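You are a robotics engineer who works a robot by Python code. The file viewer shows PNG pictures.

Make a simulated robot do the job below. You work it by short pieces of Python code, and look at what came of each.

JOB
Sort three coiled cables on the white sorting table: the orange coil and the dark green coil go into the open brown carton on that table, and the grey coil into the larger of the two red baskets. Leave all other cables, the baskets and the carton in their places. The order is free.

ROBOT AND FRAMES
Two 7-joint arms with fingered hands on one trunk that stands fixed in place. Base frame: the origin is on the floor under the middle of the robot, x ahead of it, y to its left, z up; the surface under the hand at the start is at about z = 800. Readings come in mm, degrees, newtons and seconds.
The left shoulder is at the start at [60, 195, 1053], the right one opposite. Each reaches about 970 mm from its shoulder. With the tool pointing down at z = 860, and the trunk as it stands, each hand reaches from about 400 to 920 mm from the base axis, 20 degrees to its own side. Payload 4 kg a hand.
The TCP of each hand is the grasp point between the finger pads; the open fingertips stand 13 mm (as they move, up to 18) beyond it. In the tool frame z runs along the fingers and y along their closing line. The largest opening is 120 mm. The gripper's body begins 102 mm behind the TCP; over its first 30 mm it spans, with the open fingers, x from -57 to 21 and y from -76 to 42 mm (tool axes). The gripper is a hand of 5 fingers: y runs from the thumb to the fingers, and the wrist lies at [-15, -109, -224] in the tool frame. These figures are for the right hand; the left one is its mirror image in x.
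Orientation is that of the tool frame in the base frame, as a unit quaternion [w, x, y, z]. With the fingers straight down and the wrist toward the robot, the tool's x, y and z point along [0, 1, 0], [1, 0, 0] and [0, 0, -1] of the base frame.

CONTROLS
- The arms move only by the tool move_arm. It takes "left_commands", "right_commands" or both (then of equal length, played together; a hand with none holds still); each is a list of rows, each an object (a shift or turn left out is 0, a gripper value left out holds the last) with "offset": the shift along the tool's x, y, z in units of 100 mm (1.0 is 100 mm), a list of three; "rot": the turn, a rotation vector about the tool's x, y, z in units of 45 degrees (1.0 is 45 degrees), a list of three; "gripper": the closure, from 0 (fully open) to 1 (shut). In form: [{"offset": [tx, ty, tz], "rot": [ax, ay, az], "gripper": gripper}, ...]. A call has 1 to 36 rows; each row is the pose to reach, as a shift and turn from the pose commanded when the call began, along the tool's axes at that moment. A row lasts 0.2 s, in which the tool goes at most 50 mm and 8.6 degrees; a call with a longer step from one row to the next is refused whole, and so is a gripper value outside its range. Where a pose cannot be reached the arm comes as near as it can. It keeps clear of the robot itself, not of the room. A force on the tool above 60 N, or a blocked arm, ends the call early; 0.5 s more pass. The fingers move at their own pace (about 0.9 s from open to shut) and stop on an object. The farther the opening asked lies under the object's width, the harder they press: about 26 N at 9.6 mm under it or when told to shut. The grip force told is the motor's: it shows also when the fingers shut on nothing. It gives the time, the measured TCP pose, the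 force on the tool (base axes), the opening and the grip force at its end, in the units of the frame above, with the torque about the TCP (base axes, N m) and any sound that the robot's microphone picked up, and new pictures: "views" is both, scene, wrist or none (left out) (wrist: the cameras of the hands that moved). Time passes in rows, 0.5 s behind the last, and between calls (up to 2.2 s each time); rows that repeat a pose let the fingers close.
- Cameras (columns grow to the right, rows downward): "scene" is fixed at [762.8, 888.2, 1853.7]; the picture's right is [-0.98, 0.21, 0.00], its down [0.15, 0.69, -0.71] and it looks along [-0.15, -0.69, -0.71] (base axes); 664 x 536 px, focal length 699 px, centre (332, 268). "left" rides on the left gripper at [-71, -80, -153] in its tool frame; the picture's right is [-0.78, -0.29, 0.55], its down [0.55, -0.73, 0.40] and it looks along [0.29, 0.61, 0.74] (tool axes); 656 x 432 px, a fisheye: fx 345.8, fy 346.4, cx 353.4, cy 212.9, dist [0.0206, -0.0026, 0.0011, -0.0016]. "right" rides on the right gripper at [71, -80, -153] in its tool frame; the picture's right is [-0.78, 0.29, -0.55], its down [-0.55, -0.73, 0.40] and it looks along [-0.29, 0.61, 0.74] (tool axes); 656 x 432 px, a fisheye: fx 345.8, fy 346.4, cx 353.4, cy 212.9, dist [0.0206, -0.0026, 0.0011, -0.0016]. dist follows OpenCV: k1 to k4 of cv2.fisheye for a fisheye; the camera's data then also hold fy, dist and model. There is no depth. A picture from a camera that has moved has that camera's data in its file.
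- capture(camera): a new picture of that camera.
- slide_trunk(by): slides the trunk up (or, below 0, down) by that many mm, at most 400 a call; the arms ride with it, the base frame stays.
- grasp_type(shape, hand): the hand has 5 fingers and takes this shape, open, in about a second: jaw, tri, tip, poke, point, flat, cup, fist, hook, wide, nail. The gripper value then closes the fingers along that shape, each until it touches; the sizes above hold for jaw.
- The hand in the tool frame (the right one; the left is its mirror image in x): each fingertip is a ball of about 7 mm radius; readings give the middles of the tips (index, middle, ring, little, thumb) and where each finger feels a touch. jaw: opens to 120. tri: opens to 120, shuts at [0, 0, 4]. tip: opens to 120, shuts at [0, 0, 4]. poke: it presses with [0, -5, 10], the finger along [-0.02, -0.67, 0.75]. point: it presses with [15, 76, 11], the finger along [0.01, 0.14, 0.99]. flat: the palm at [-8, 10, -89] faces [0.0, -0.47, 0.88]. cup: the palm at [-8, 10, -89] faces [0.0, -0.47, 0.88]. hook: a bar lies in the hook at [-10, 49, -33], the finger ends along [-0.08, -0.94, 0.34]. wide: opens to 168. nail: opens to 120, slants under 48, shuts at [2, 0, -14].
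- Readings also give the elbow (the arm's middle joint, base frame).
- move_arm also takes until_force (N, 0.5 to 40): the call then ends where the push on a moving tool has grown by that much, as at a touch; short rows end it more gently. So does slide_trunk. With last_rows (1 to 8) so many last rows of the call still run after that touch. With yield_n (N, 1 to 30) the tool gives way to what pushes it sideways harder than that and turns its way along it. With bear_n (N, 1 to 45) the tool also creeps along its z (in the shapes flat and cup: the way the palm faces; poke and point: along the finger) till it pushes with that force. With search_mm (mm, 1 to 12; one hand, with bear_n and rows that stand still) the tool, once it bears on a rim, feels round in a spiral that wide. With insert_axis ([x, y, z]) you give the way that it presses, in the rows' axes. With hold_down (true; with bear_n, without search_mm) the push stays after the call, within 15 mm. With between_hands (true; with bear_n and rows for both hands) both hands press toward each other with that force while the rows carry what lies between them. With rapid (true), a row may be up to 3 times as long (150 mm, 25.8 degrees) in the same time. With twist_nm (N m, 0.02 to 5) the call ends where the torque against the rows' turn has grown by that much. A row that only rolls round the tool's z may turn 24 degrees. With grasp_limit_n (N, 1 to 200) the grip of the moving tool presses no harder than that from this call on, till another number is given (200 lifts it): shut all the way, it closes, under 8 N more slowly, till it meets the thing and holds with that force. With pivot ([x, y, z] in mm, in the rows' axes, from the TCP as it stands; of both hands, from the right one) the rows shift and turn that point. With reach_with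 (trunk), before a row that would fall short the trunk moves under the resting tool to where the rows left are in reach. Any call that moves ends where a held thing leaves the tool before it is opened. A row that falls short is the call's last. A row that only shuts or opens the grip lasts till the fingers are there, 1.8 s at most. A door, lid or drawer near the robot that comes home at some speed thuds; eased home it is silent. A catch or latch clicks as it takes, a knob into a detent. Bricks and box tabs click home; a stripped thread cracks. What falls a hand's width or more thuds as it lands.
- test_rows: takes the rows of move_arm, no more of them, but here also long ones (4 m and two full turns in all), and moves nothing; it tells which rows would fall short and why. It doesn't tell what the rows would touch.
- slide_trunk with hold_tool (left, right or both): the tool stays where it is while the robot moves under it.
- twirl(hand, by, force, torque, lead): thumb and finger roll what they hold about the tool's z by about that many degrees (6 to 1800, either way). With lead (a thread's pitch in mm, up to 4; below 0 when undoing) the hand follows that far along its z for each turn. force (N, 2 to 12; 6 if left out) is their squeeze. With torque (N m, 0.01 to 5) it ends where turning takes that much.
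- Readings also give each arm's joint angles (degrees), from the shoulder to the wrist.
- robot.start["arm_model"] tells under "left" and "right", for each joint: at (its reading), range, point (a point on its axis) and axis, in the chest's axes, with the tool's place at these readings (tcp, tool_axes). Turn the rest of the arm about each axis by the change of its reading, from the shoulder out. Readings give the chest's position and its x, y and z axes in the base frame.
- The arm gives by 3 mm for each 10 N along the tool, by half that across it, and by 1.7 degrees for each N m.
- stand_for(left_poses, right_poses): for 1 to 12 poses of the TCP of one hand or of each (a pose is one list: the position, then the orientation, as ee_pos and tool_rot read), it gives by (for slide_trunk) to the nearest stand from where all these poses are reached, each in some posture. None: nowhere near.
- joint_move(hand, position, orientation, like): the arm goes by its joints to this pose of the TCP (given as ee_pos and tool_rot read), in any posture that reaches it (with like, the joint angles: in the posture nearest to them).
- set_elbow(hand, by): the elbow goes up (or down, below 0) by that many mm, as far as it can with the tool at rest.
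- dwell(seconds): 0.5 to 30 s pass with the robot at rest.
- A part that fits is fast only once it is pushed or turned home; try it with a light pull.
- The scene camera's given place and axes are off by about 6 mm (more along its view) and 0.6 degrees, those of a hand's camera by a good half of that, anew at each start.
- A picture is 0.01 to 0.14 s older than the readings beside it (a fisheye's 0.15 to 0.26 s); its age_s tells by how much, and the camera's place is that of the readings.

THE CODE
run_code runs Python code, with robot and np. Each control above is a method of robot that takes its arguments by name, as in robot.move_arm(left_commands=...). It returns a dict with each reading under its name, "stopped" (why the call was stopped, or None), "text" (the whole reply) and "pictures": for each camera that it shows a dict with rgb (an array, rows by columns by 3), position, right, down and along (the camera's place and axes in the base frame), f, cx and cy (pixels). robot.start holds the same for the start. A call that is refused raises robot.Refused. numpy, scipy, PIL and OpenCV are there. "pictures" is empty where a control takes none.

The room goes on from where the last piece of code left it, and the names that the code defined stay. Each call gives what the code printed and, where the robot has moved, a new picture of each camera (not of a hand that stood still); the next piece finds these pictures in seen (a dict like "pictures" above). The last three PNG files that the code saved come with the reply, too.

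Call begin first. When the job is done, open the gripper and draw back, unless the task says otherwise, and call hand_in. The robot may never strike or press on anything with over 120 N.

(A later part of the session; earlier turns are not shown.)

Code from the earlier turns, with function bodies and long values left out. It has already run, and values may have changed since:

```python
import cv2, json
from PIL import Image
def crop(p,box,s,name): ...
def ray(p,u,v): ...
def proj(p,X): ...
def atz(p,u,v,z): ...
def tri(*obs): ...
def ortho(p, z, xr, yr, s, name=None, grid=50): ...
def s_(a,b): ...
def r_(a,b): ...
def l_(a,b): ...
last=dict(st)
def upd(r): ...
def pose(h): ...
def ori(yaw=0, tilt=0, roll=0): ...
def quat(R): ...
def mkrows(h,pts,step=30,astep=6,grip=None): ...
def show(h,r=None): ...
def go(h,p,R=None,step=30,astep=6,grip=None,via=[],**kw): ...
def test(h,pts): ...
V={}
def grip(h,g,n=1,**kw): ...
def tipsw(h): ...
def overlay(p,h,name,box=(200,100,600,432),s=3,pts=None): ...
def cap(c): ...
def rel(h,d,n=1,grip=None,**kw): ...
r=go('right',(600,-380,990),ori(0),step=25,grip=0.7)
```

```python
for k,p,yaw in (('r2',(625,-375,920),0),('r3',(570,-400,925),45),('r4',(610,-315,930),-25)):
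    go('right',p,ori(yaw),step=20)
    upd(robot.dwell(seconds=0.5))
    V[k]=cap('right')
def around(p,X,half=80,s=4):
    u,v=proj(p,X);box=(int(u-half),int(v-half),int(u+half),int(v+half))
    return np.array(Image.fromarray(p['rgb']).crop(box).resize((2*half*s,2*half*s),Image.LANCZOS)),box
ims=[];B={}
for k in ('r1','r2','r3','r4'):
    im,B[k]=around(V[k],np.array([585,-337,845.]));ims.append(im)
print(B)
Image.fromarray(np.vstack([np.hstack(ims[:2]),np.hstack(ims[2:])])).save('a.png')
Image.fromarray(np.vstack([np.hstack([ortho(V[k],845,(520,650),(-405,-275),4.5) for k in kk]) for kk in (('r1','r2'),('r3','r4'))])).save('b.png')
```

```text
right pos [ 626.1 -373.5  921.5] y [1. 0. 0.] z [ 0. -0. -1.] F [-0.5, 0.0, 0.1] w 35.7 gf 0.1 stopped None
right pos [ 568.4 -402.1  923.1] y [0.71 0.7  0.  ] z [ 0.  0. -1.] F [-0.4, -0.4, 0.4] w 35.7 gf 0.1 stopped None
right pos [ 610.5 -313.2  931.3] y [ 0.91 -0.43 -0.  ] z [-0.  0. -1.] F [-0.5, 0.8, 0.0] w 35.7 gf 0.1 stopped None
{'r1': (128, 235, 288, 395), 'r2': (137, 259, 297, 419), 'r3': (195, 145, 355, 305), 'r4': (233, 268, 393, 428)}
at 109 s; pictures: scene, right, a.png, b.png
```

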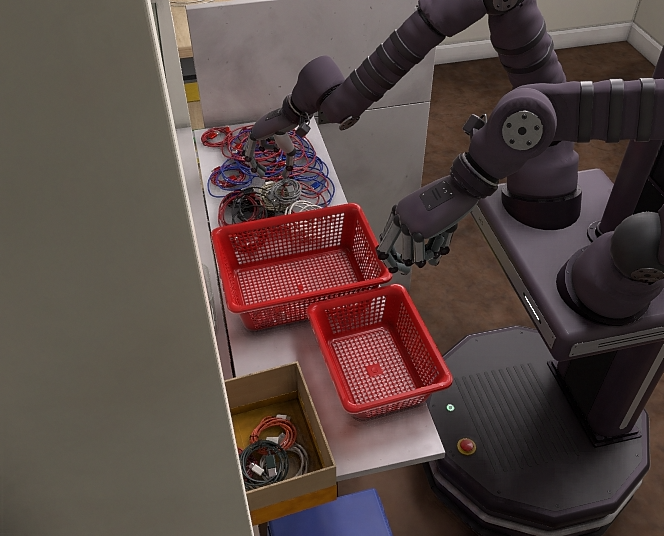

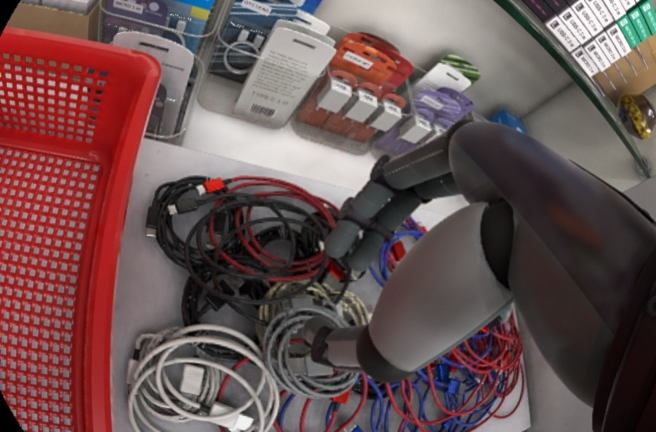

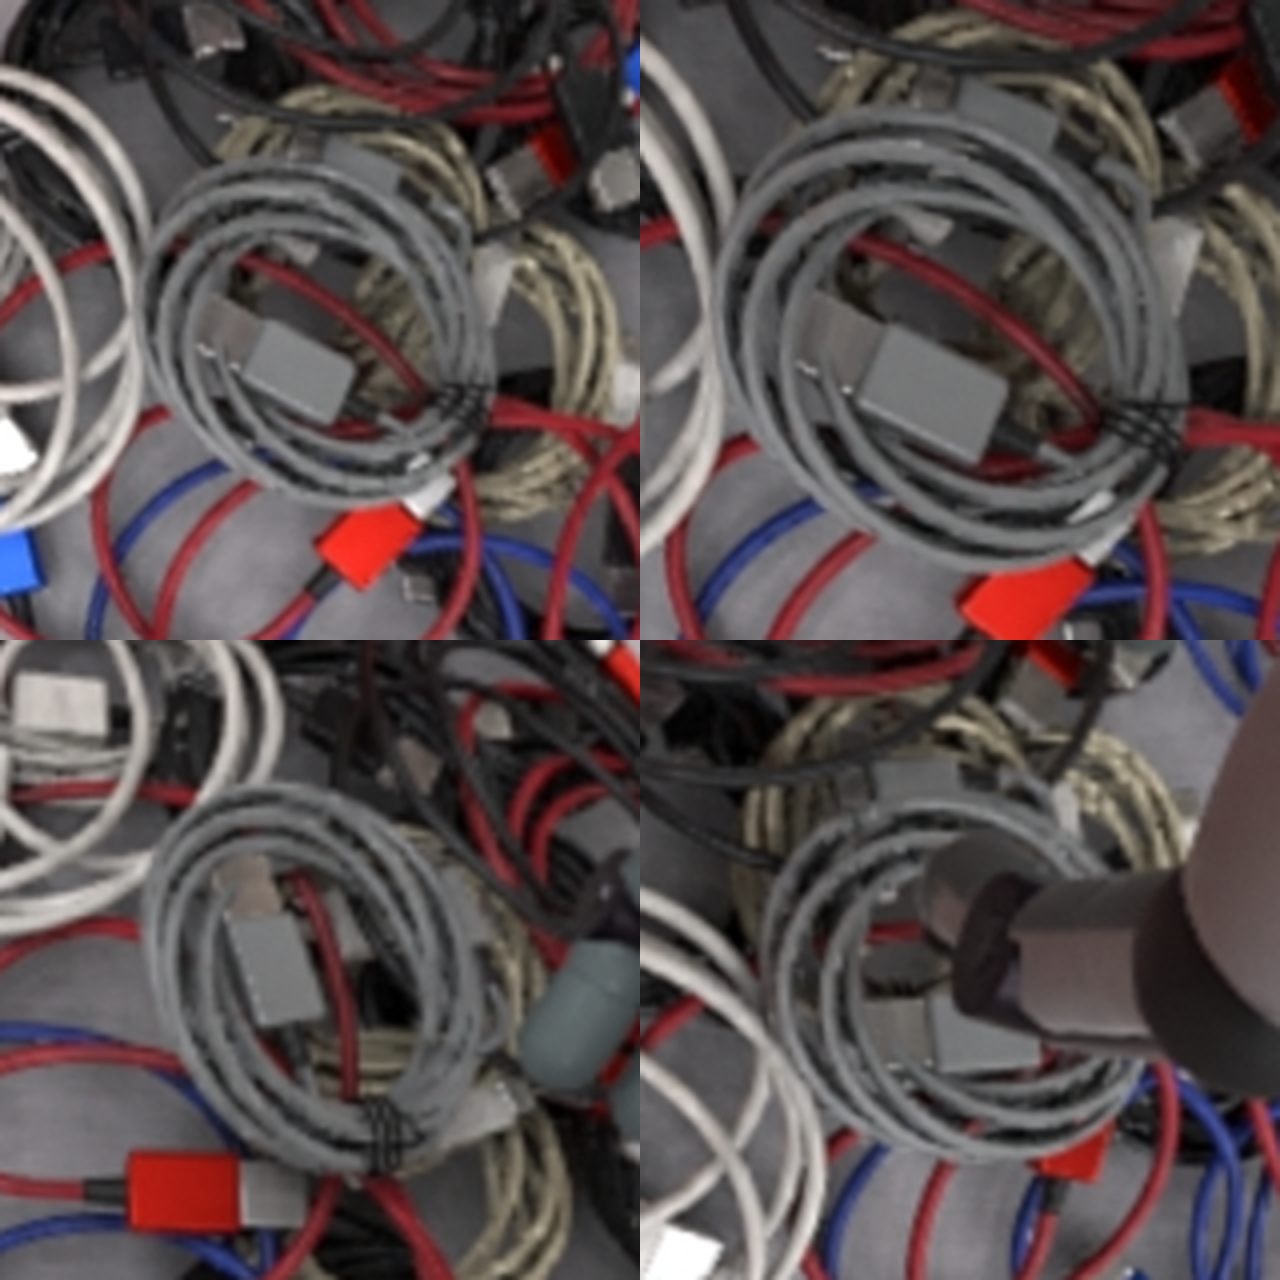

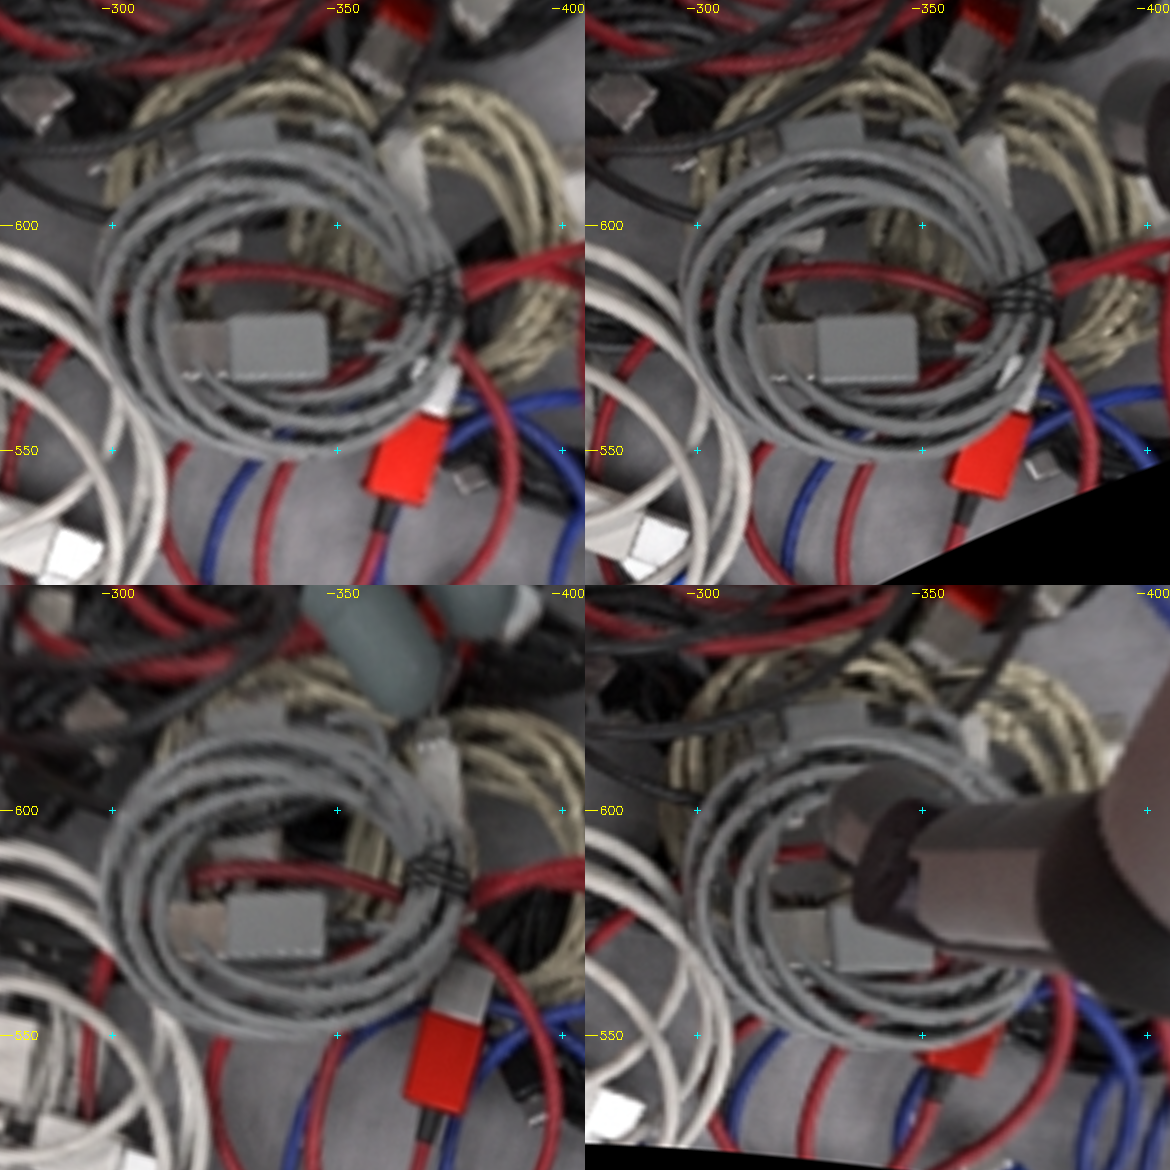

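```python
off={'r1':(0,0),'r2':(585,0),'r3':(0,585),'r4':(585,585)}
def o_(k,a,b):
    a-=off[k][0];b-=off[k][1]
    X=np.array([650-b/4.5,-275-a/4.5,845.]);u,v=proj(V[k],X);return (V[k],u,v)
print('usb corner',tri(o_('r1',231,378),o_('r2',817,380),o_('r3',228,958),o_('r4',835,968)))
print('small plug corner',tri(o_('r1',275,116),o_('r2',863,115),o_('r3',283,703),o_('r4',866,701)))
print('tie',tri(o_('r1',435,295),o_('r2',1025,295),o_('r3',437,872)))
print('red plug corner',tri(o_('r1',422,504),o_('r2',1005,498),o_('r3',461,1113),o_('r4',986,1075)))
print('white plug',tri(o_('r1',238,238),o_('r2',823,235),o_('r3',278,836)))
print('metal plug',tri(o_('r1',38,100),o_('r2',622,98),o_('r3',92,722)))
print('red plug 2',tri(o_('r1',380,65),o_('r2',963,55),o_('r4',945,635)))
go('right',(560,-335,930),ori(20),step=20)
upd(robot.dwell(seconds=0.5));V['r5']=cap('right')
go('right',(690,-400,935),ori(20),step=20)
upd(robot.dwell(seconds=0.5));V['r6']=cap('right')
Image.fromarray(np.hstack([ortho(V[k],845,(510,660),(-410,-270),4.5) for k in ('r5','r6')])).save('b.png')
for k in V:
    if k[0]=='r': print(k,V[k]['position'])
```

```text
usb corner (array([ 565. , -326.8,  850.4]), [0.8, 0.8, 0.8, 1.0])
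small plug corner (array([ 624.5, -337.1,  844.3]), [0.9, 0.3, 0.6, 0.6])
tie (array([ 584.3, -372. ,  847.2]), [0.8, 0.3, 0.8])
red plug corner (array([ 538.8, -374.1,  826.5]), [1.6, 0.4, 1.0, 1.4])
white plug (array([ 602.5, -330.1,  827.2]), [1.3, 0.7, 2.0])
metal plug (array([ 638.5, -281. ,  816.2]), [0.4, 0.3, 0.5])
red plug 2 (array([ 641.7, -361.8,  833. ]), [1.5, 0.8, 0.7])
right pos [ 559.7 -334.9  930.2] y [0.94 0.34 0.  ] z [ 0.  0. -1.] F [-0.5, 1.6, -0.7] w 35.7 gf 0.0 stopped None
right pos [ 689.6 -399.8  934. ] y [ 0.94  0.34 -0.  ] z [-0. -0. -1.] F [0.0, 0.5, 0.0] w 35.7 gf 0.0 stopped None
r1 [ 520.7 -308.8 1143.9]
r2 [ 545.6 -302.7 1074.5]
r3 [ 463.4 -409.4 1076.5]
r4 [ 567.7 -215.2 1083.5]
r5 [ 459.8 -298.5 1083.6]
r6 [ 591.7 -361.2 1088.4]
at 114 s; pictures: scene, right, b.png
```

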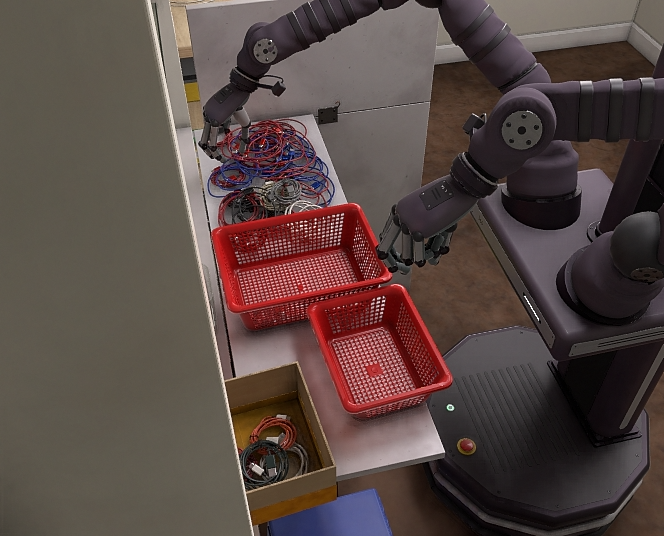

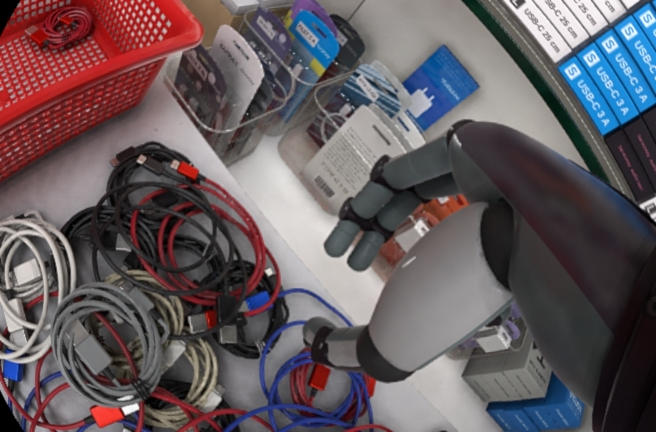

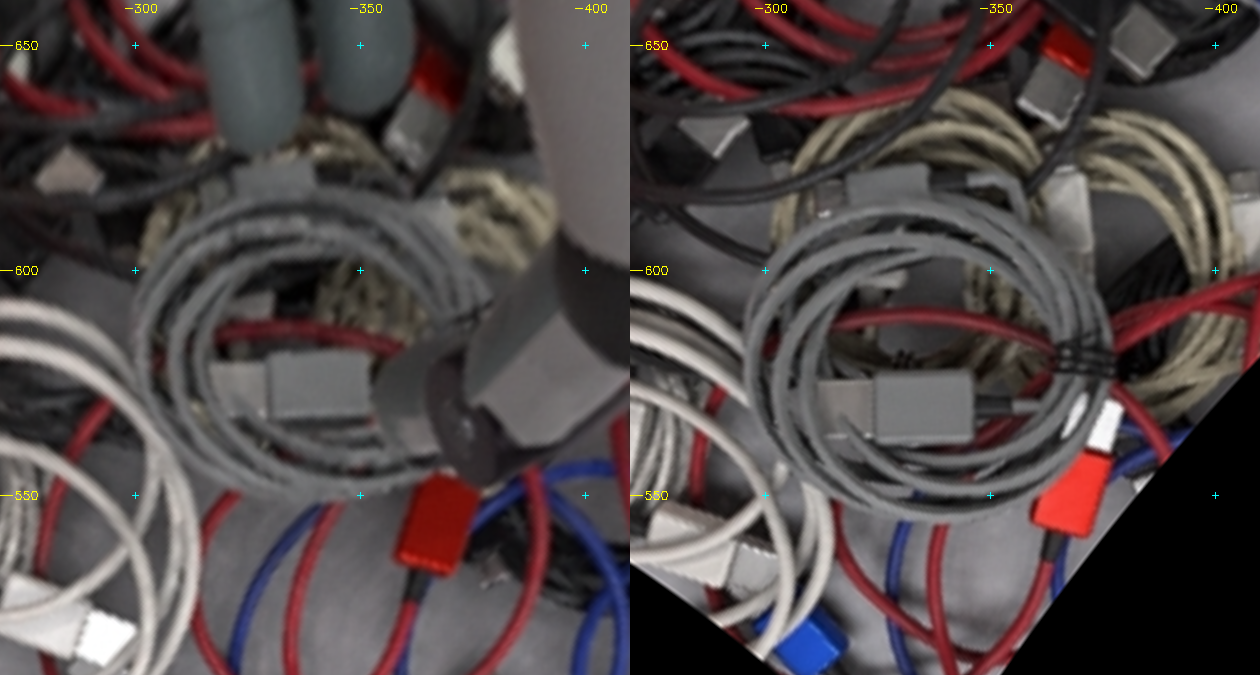

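```python
go('right',(602,-366,925),ori(-45),step=20,grip=0.765)
upd(robot.dwell(seconds=0.5))
go('right',(602,-366,880),ori(-45),step=8,until_force=2.5)
upd(robot.dwell(seconds=0.5));V['r7']=cap('right');show('right')
tw=tipsw('right');print(tw.round(1))
overlay(V['r7'],'right','b.png',box=(190,190,440,432),s=4,pts=[np.array([t[0],t[1],848]) for t in tw[[0,1,4]]]+list(tw[[0,1,4]]))
im=ortho(V['r6'],847,(530,660),(-410,-280),6)
for t in tw[[0,1,4]]: cv2.circle(im,(int((-280-t[1])*6),int((660-t[0])*6)),42,(0,255,0),1)
Image.fromarray(im).save('a.png')
```

```text
right pos [ 603.6 -364.8  925.6] y [ 0.71 -0.71 -0.  ] z [-0.  0. -1.] F [-0.3, 0.1, -0.9] w 27.5 gf 0.1 stopped None
right pos [ 601.7 -365.4  879.6] y [ 0.71 -0.71 -0.  ] z [-0.  0. -1.] F [-0.3, 0.2, 0.0] w 27.5 gf 0.1 stopped None
right pos [ 601.5 -365.8  879.8] y [ 0.71 -0.71 -0.  ] z [-0.  0. -1.] F [-0.8, -0.1, -0.9] w 27.5 gf 0.0 stopped None
[[ 622.1 -375.6  875.8]
 [ 609.9 -386.9  875.2]
 [ 577.6 -376.4  944.3]
 [ 567.7 -384.   952.7]
 [ 586.2 -350.5  875.9]]
at 121 s; pictures: scene, right, b.png, a.png
```

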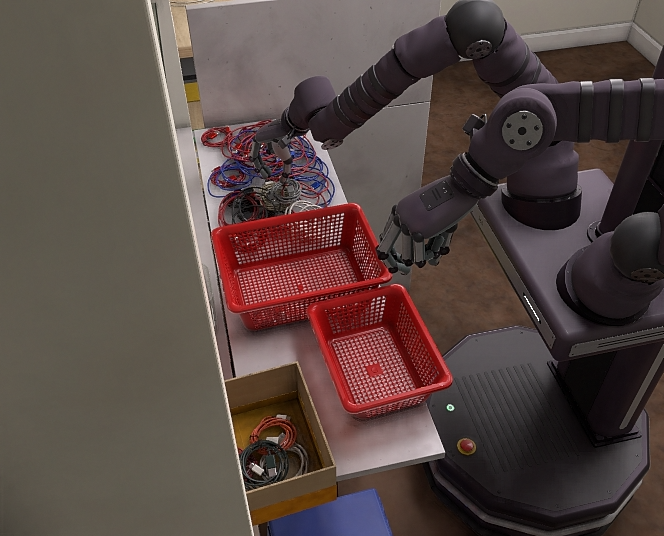

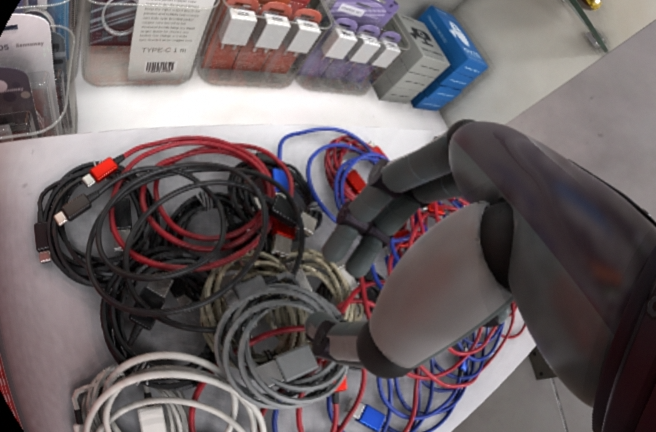

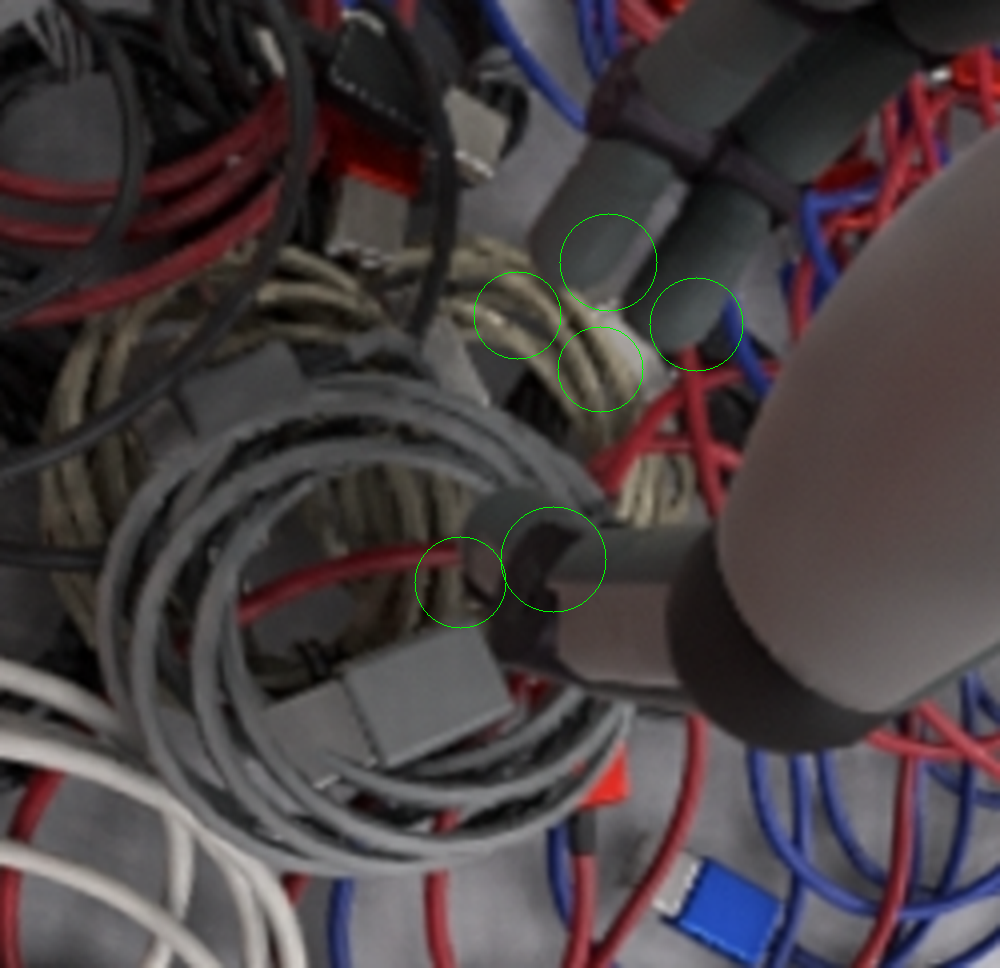

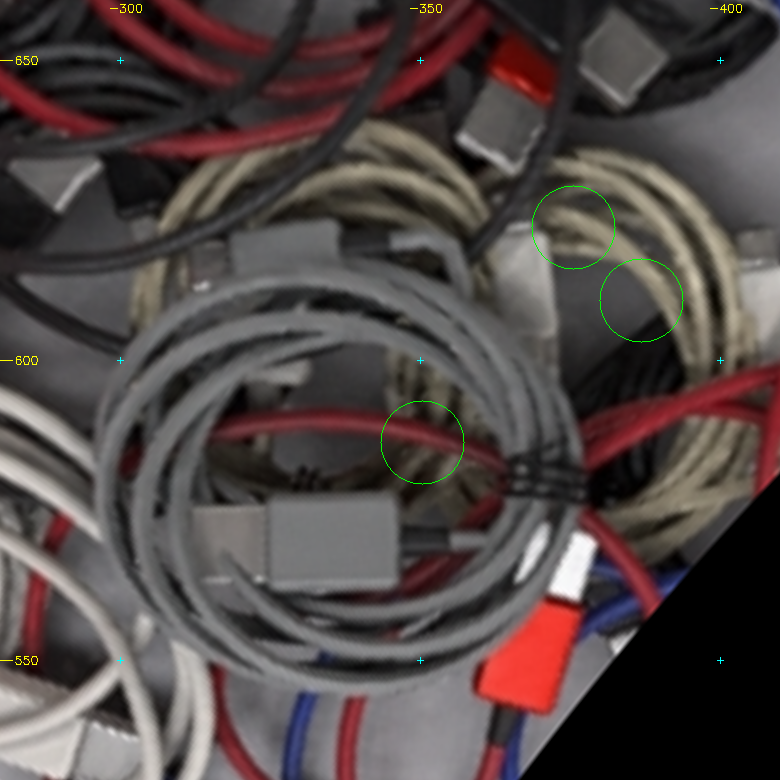

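```python
r=go('right',(603.5,-365,852.5),ori(-45),step=2,until_force=2,via=[((603.5,-365,870),ori(-45))])
r=upd(robot.dwell(seconds=0.5));V['r8']=cap('right');show('right',r)
crop(V['r8'],(190,190,440,432),4,'b.png')
```

```text
right pos [ 604.4 -365.7  853.1] y [ 0.71 -0.71 -0.  ] z [-0.  0. -1.] F [-0.2, -1.1, 0.5] w 27.5 gf 0.1 stopped None
right pos [ 604.3 -365.4  853.4] y [ 0.71 -0.71 -0.  ] z [-0.  0. -1.] F [0.6, 0.4, 0.6] w 27.5 gf 0.1 stopped None
at 125 s; pictures: scene, right, b.png
```

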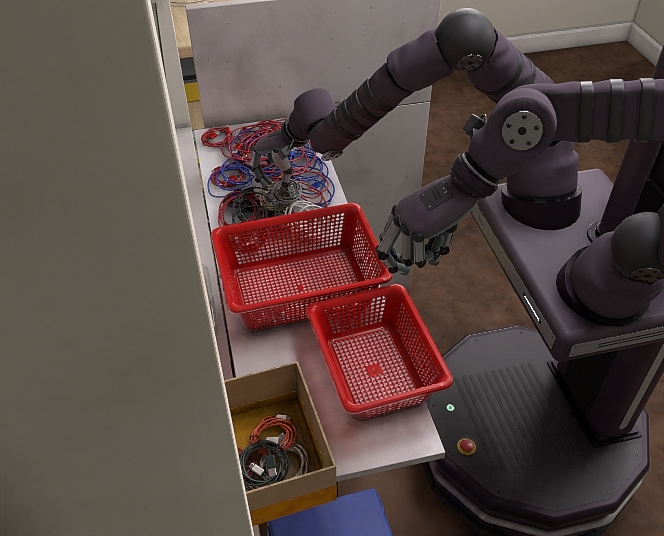

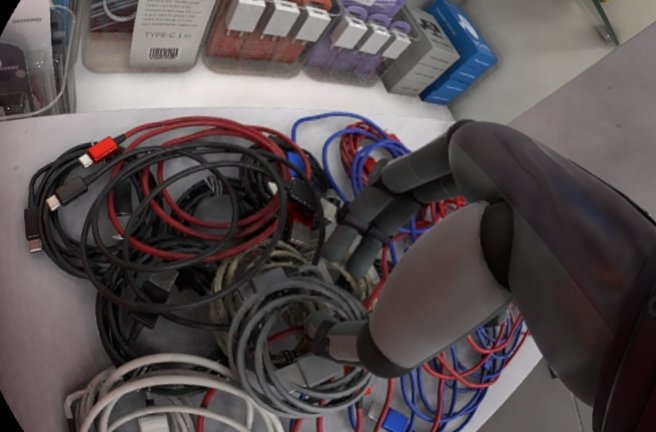

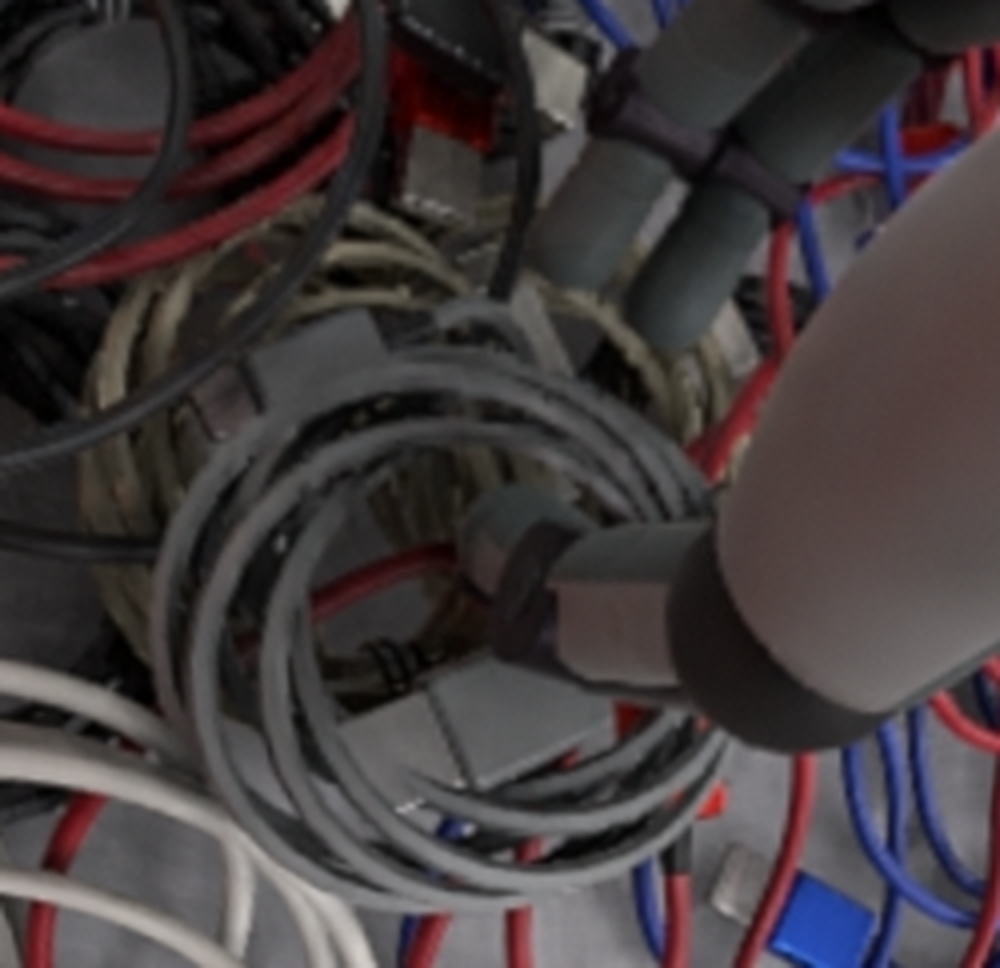

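```python
r=rel('right',(-1,1,-3),n=3,until_force=1.5)
r=grip('right',1.0,n=2,grasp_limit_n=14)
V['r9']=cap('right')
crop(V['r9'],(190,190,440,432),4,'b.png')
```

```text
right pos [ 603.6 -364.   849.6] y [ 0.71 -0.71 -0.  ] z [-0.  0. -1.] F [-0.3, -0.8, 0.8] w 27.5 gf 0.0 stopped None
right pos [ 603.3 -363.8  850.9] y [ 0.71 -0.71 -0.  ] z [-0.  0. -1.] F [0.3, 1.5, -0.1] w 3.0 gf 0.1 stopped None
  tips [[7.6, 3.6, 3.1], [-8.7, 3.3, 3.0], [-23.9, -10.2, -69.8], [-37.3, -10.1, -76.3], [-0.2, -6.0, 1.5]]
at 128 s; pictures: scene, right, b.png
```

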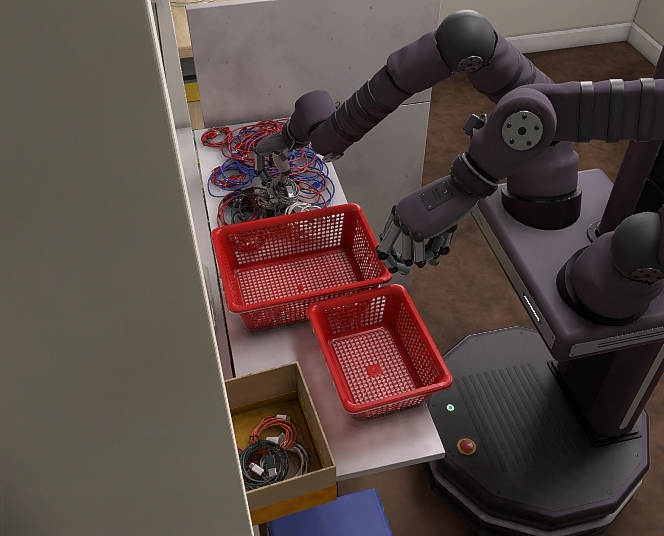

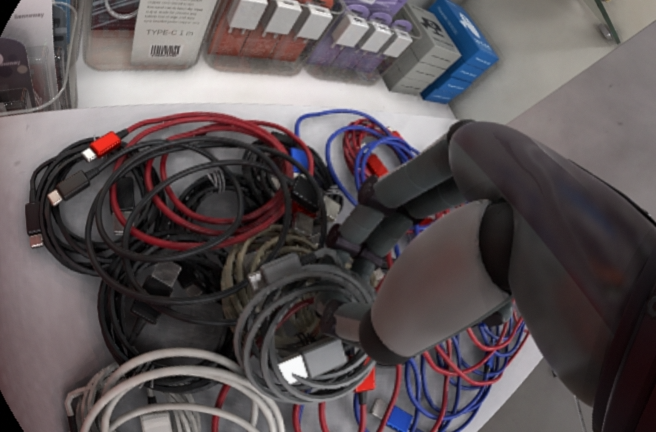

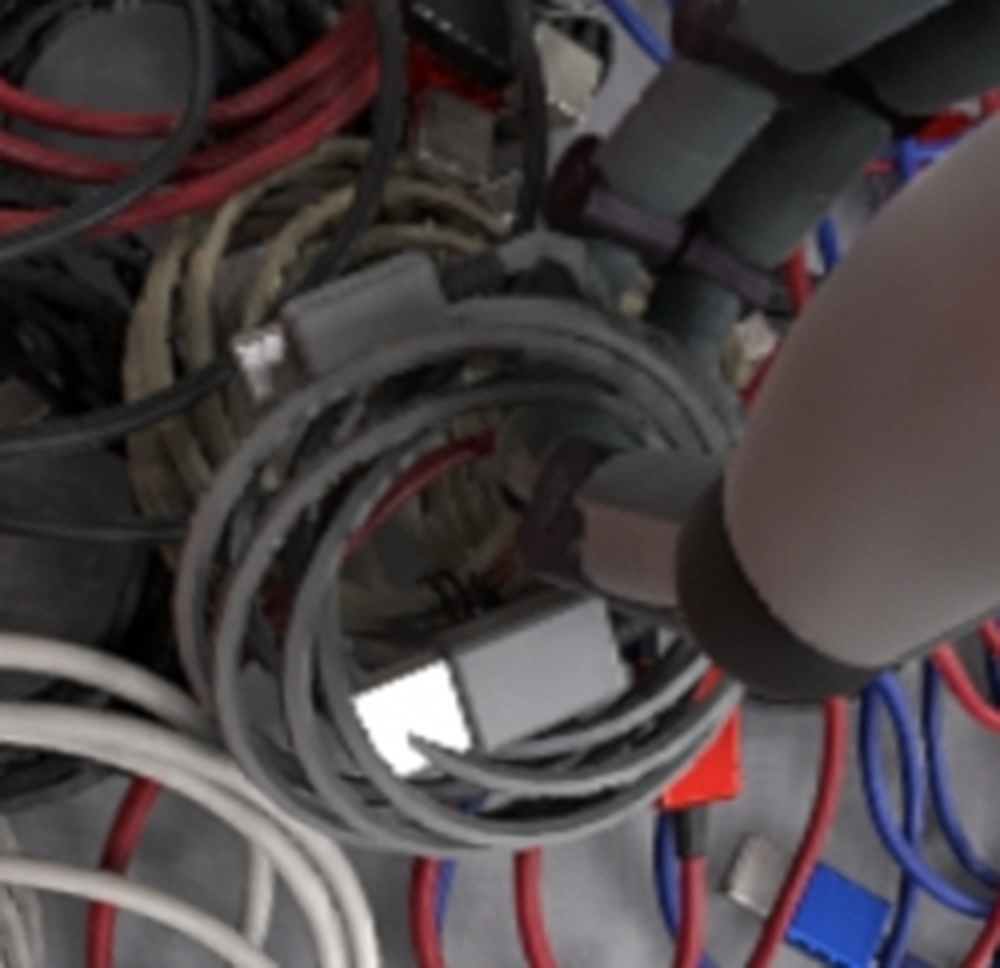

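```python
r=upd(robot.dwell(seconds=1.5));show('right',r);print(last['right_fingertips'])
V['r10']=cap('right')
crop(V['r10'],(190,190,440,432),4,'b.png')
crop({'rgb':cap('scene')['rgb']},(220,120,350,230),8,'a.png')
```

```text
right pos [ 603.4 -363.8  851.4] y [ 0.71 -0.71 -0.  ] z [-0.  0. -1.] F [0.6, 0.4, 1.3] w 0.0 gf 6.6 stopped None
[[8.4, 0.6, 5.2], [-9.1, -1.6, 3.3], [-23.7, -8.0, -75.1], [-37.8, -7.7, -82.0], [0.4, -4.7, 2.7]]
at 129 s; pictures: scene, right, b.png, a.png
```

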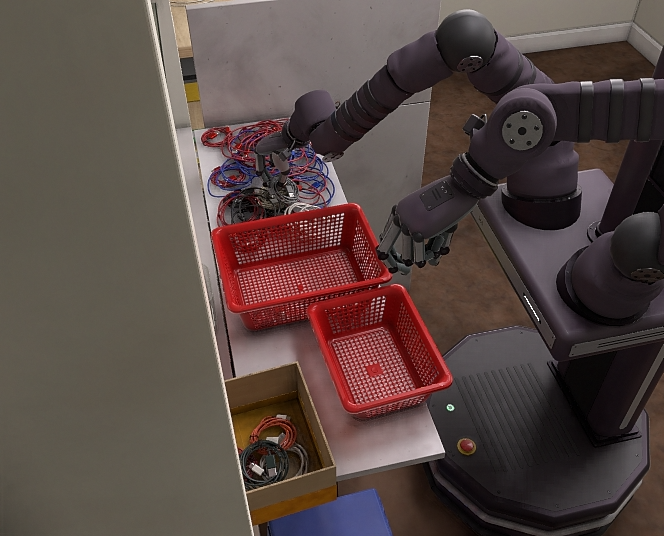

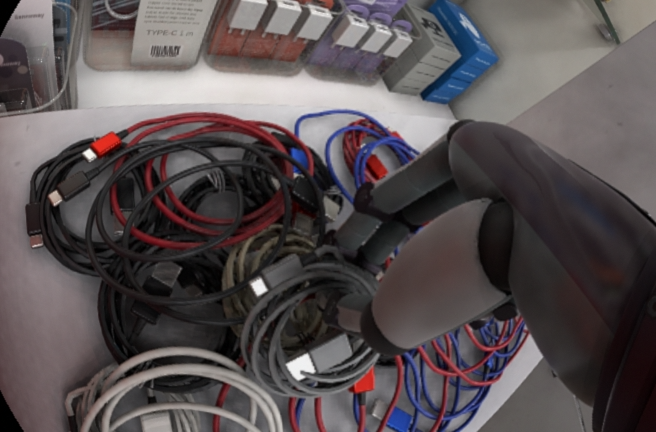

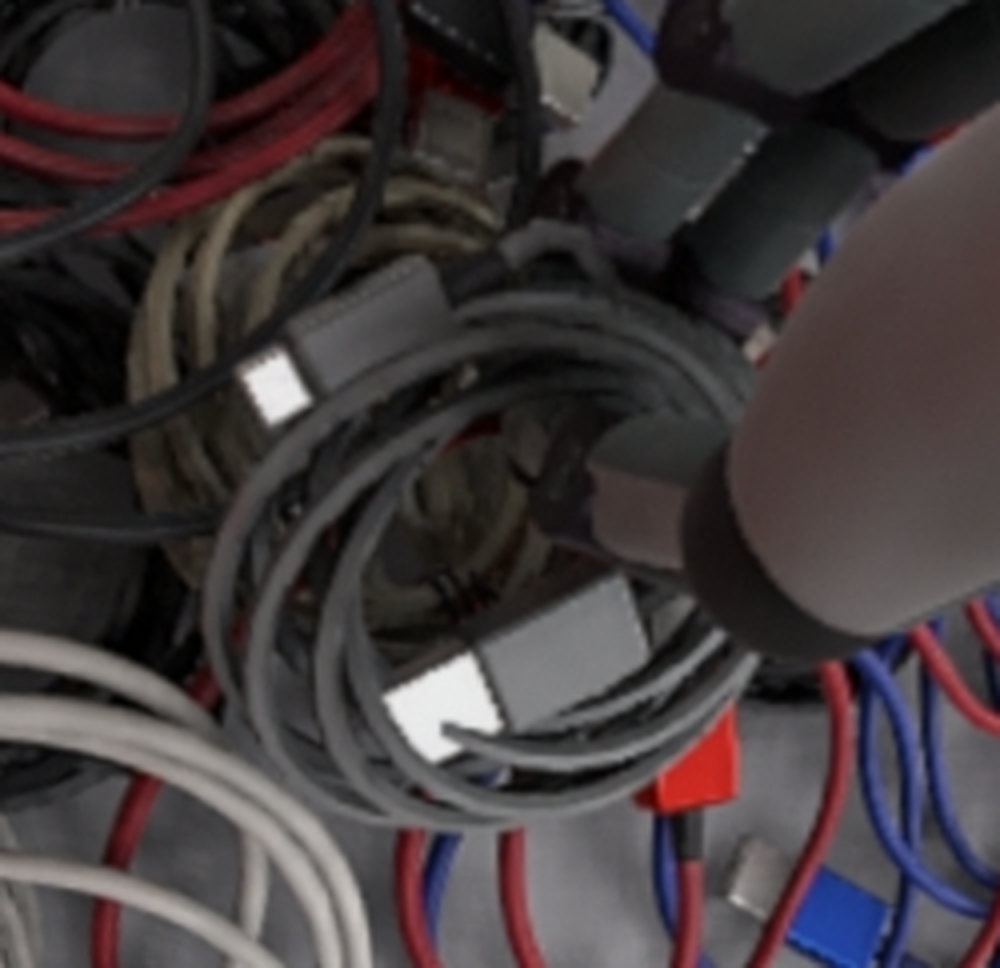

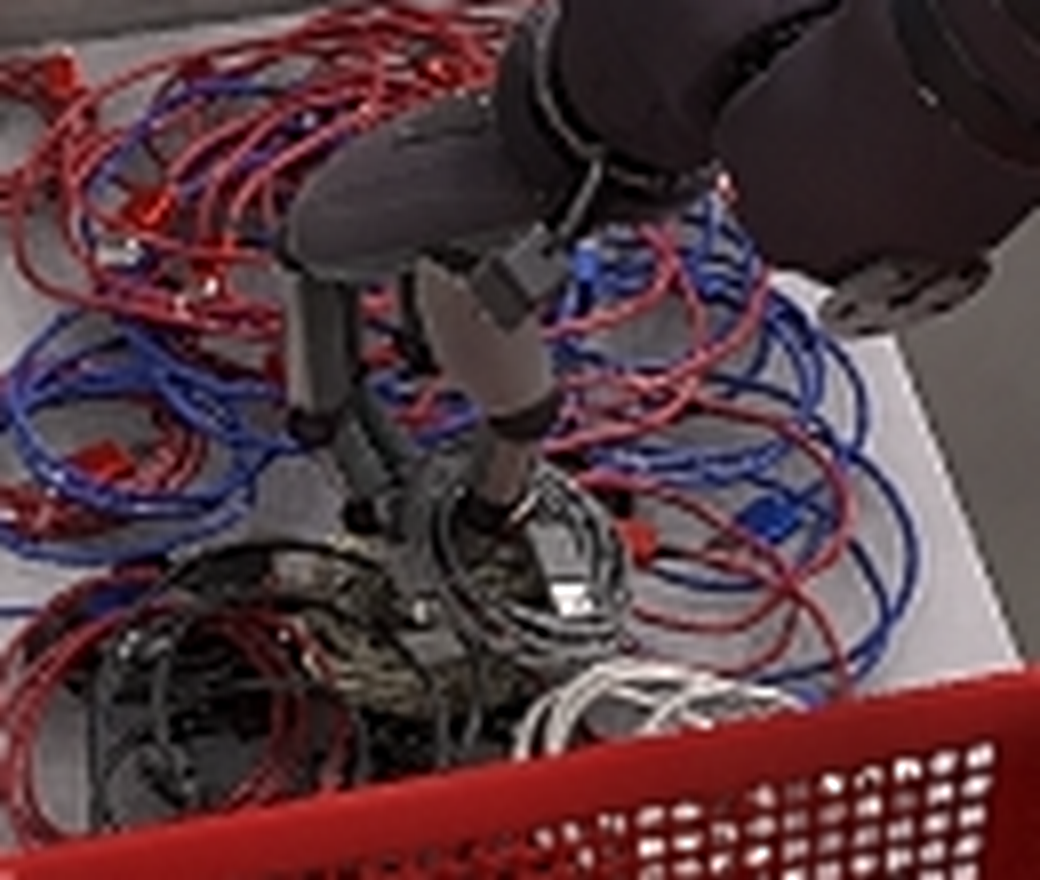

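```python
r=rel('right',(0,0,12),n=6,until_force=3)
V['r11']=cap('right')
crop(V['r11'],(190,190,440,432),4,'b.png')
crop({'rgb':cap('scene')['rgb']},(220,120,350,230),8,'a.png')
```

```text
right pos [ 601.5 -363.9  861.8] y [ 0.71 -0.71 -0.  ] z [-0.  0. -1.] F [-0.3, -0.5, -0.2] w 0.0 gf 6.1 stopped None
at 131 s; pictures: scene, right, b.png, a.png
```

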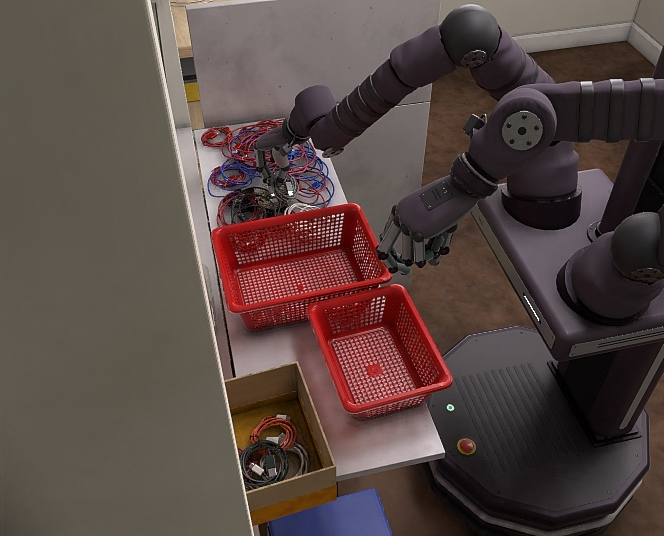

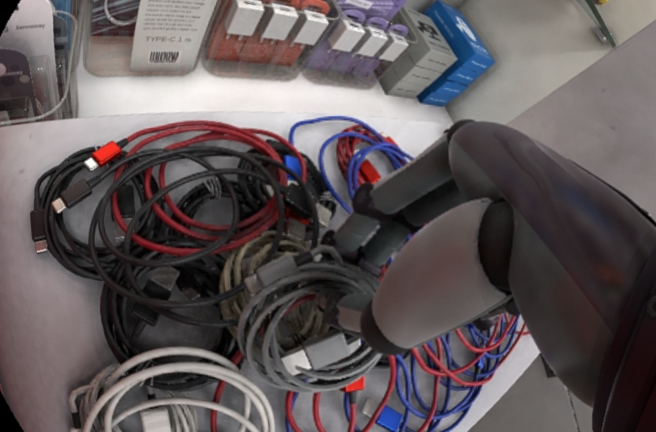

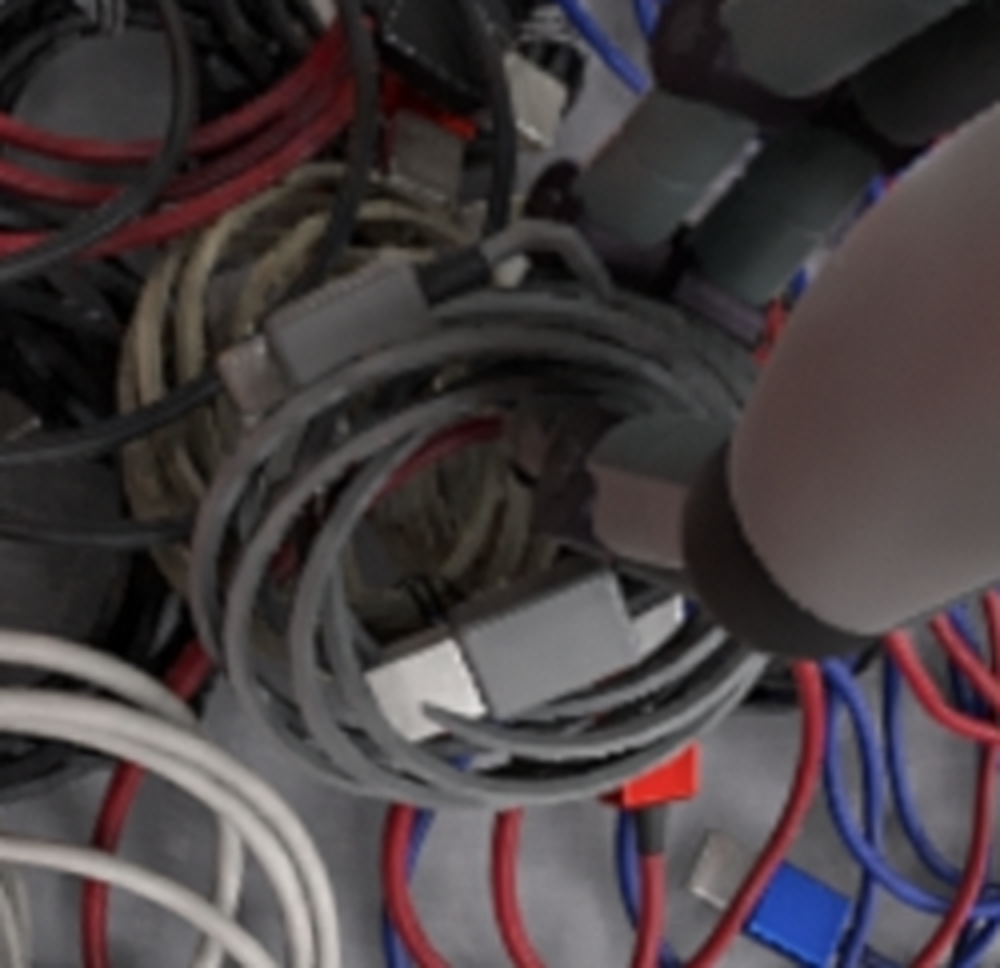

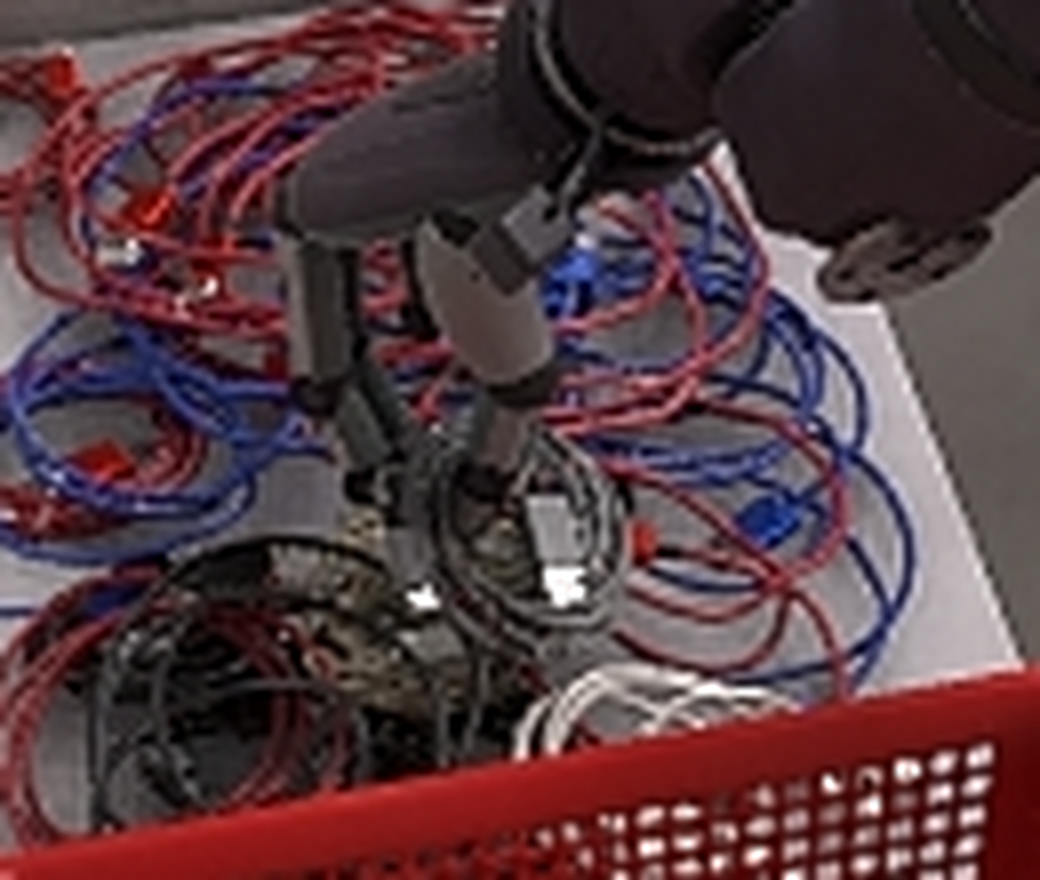

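```python
r=grip('right',0.95,n=3)
r=upd(robot.dwell(seconds=1.0));show('right',r);print(last['right_fingertips'])
V['r12']=cap('right')
crop(V['r12'],(190,190,440,432),4,'b.png')
crop({'rgb':cap('scene')['rgb']},(220,120,350,230),8,'a.png')
```

```text
right pos [ 601.7 -363.8  861.9] y [ 0.71 -0.71 -0.  ] z [-0.  0. -1.] F [-0.2, 0.0, 0.6] w 6.0 gf 0.0 stopped None
  tips [[9.0, 10.2, 5.0], [-9.1, 8.7, 5.2], [-23.8, -10.8, -66.5], [-37.1, -11.0, -72.9], [-0.2, -11.0, 3.3]]
right pos [ 601.6 -363.8  861.9] y [ 0.71 -0.71 -0.  ] z [-0.  0. -1.] F [0.9, -0.1, 0.5] w 6.0 gf 0.1 stopped None
[[9.0, 10.2, 5.0], [-9.1, 8.7, 5.2], [-23.8, -10.8, -66.5], [-37.1, -11.0, -72.9], [-0.2, -11.0, 3.3]]
at 133 s; pictures: scene, right, b.png, a.png
```

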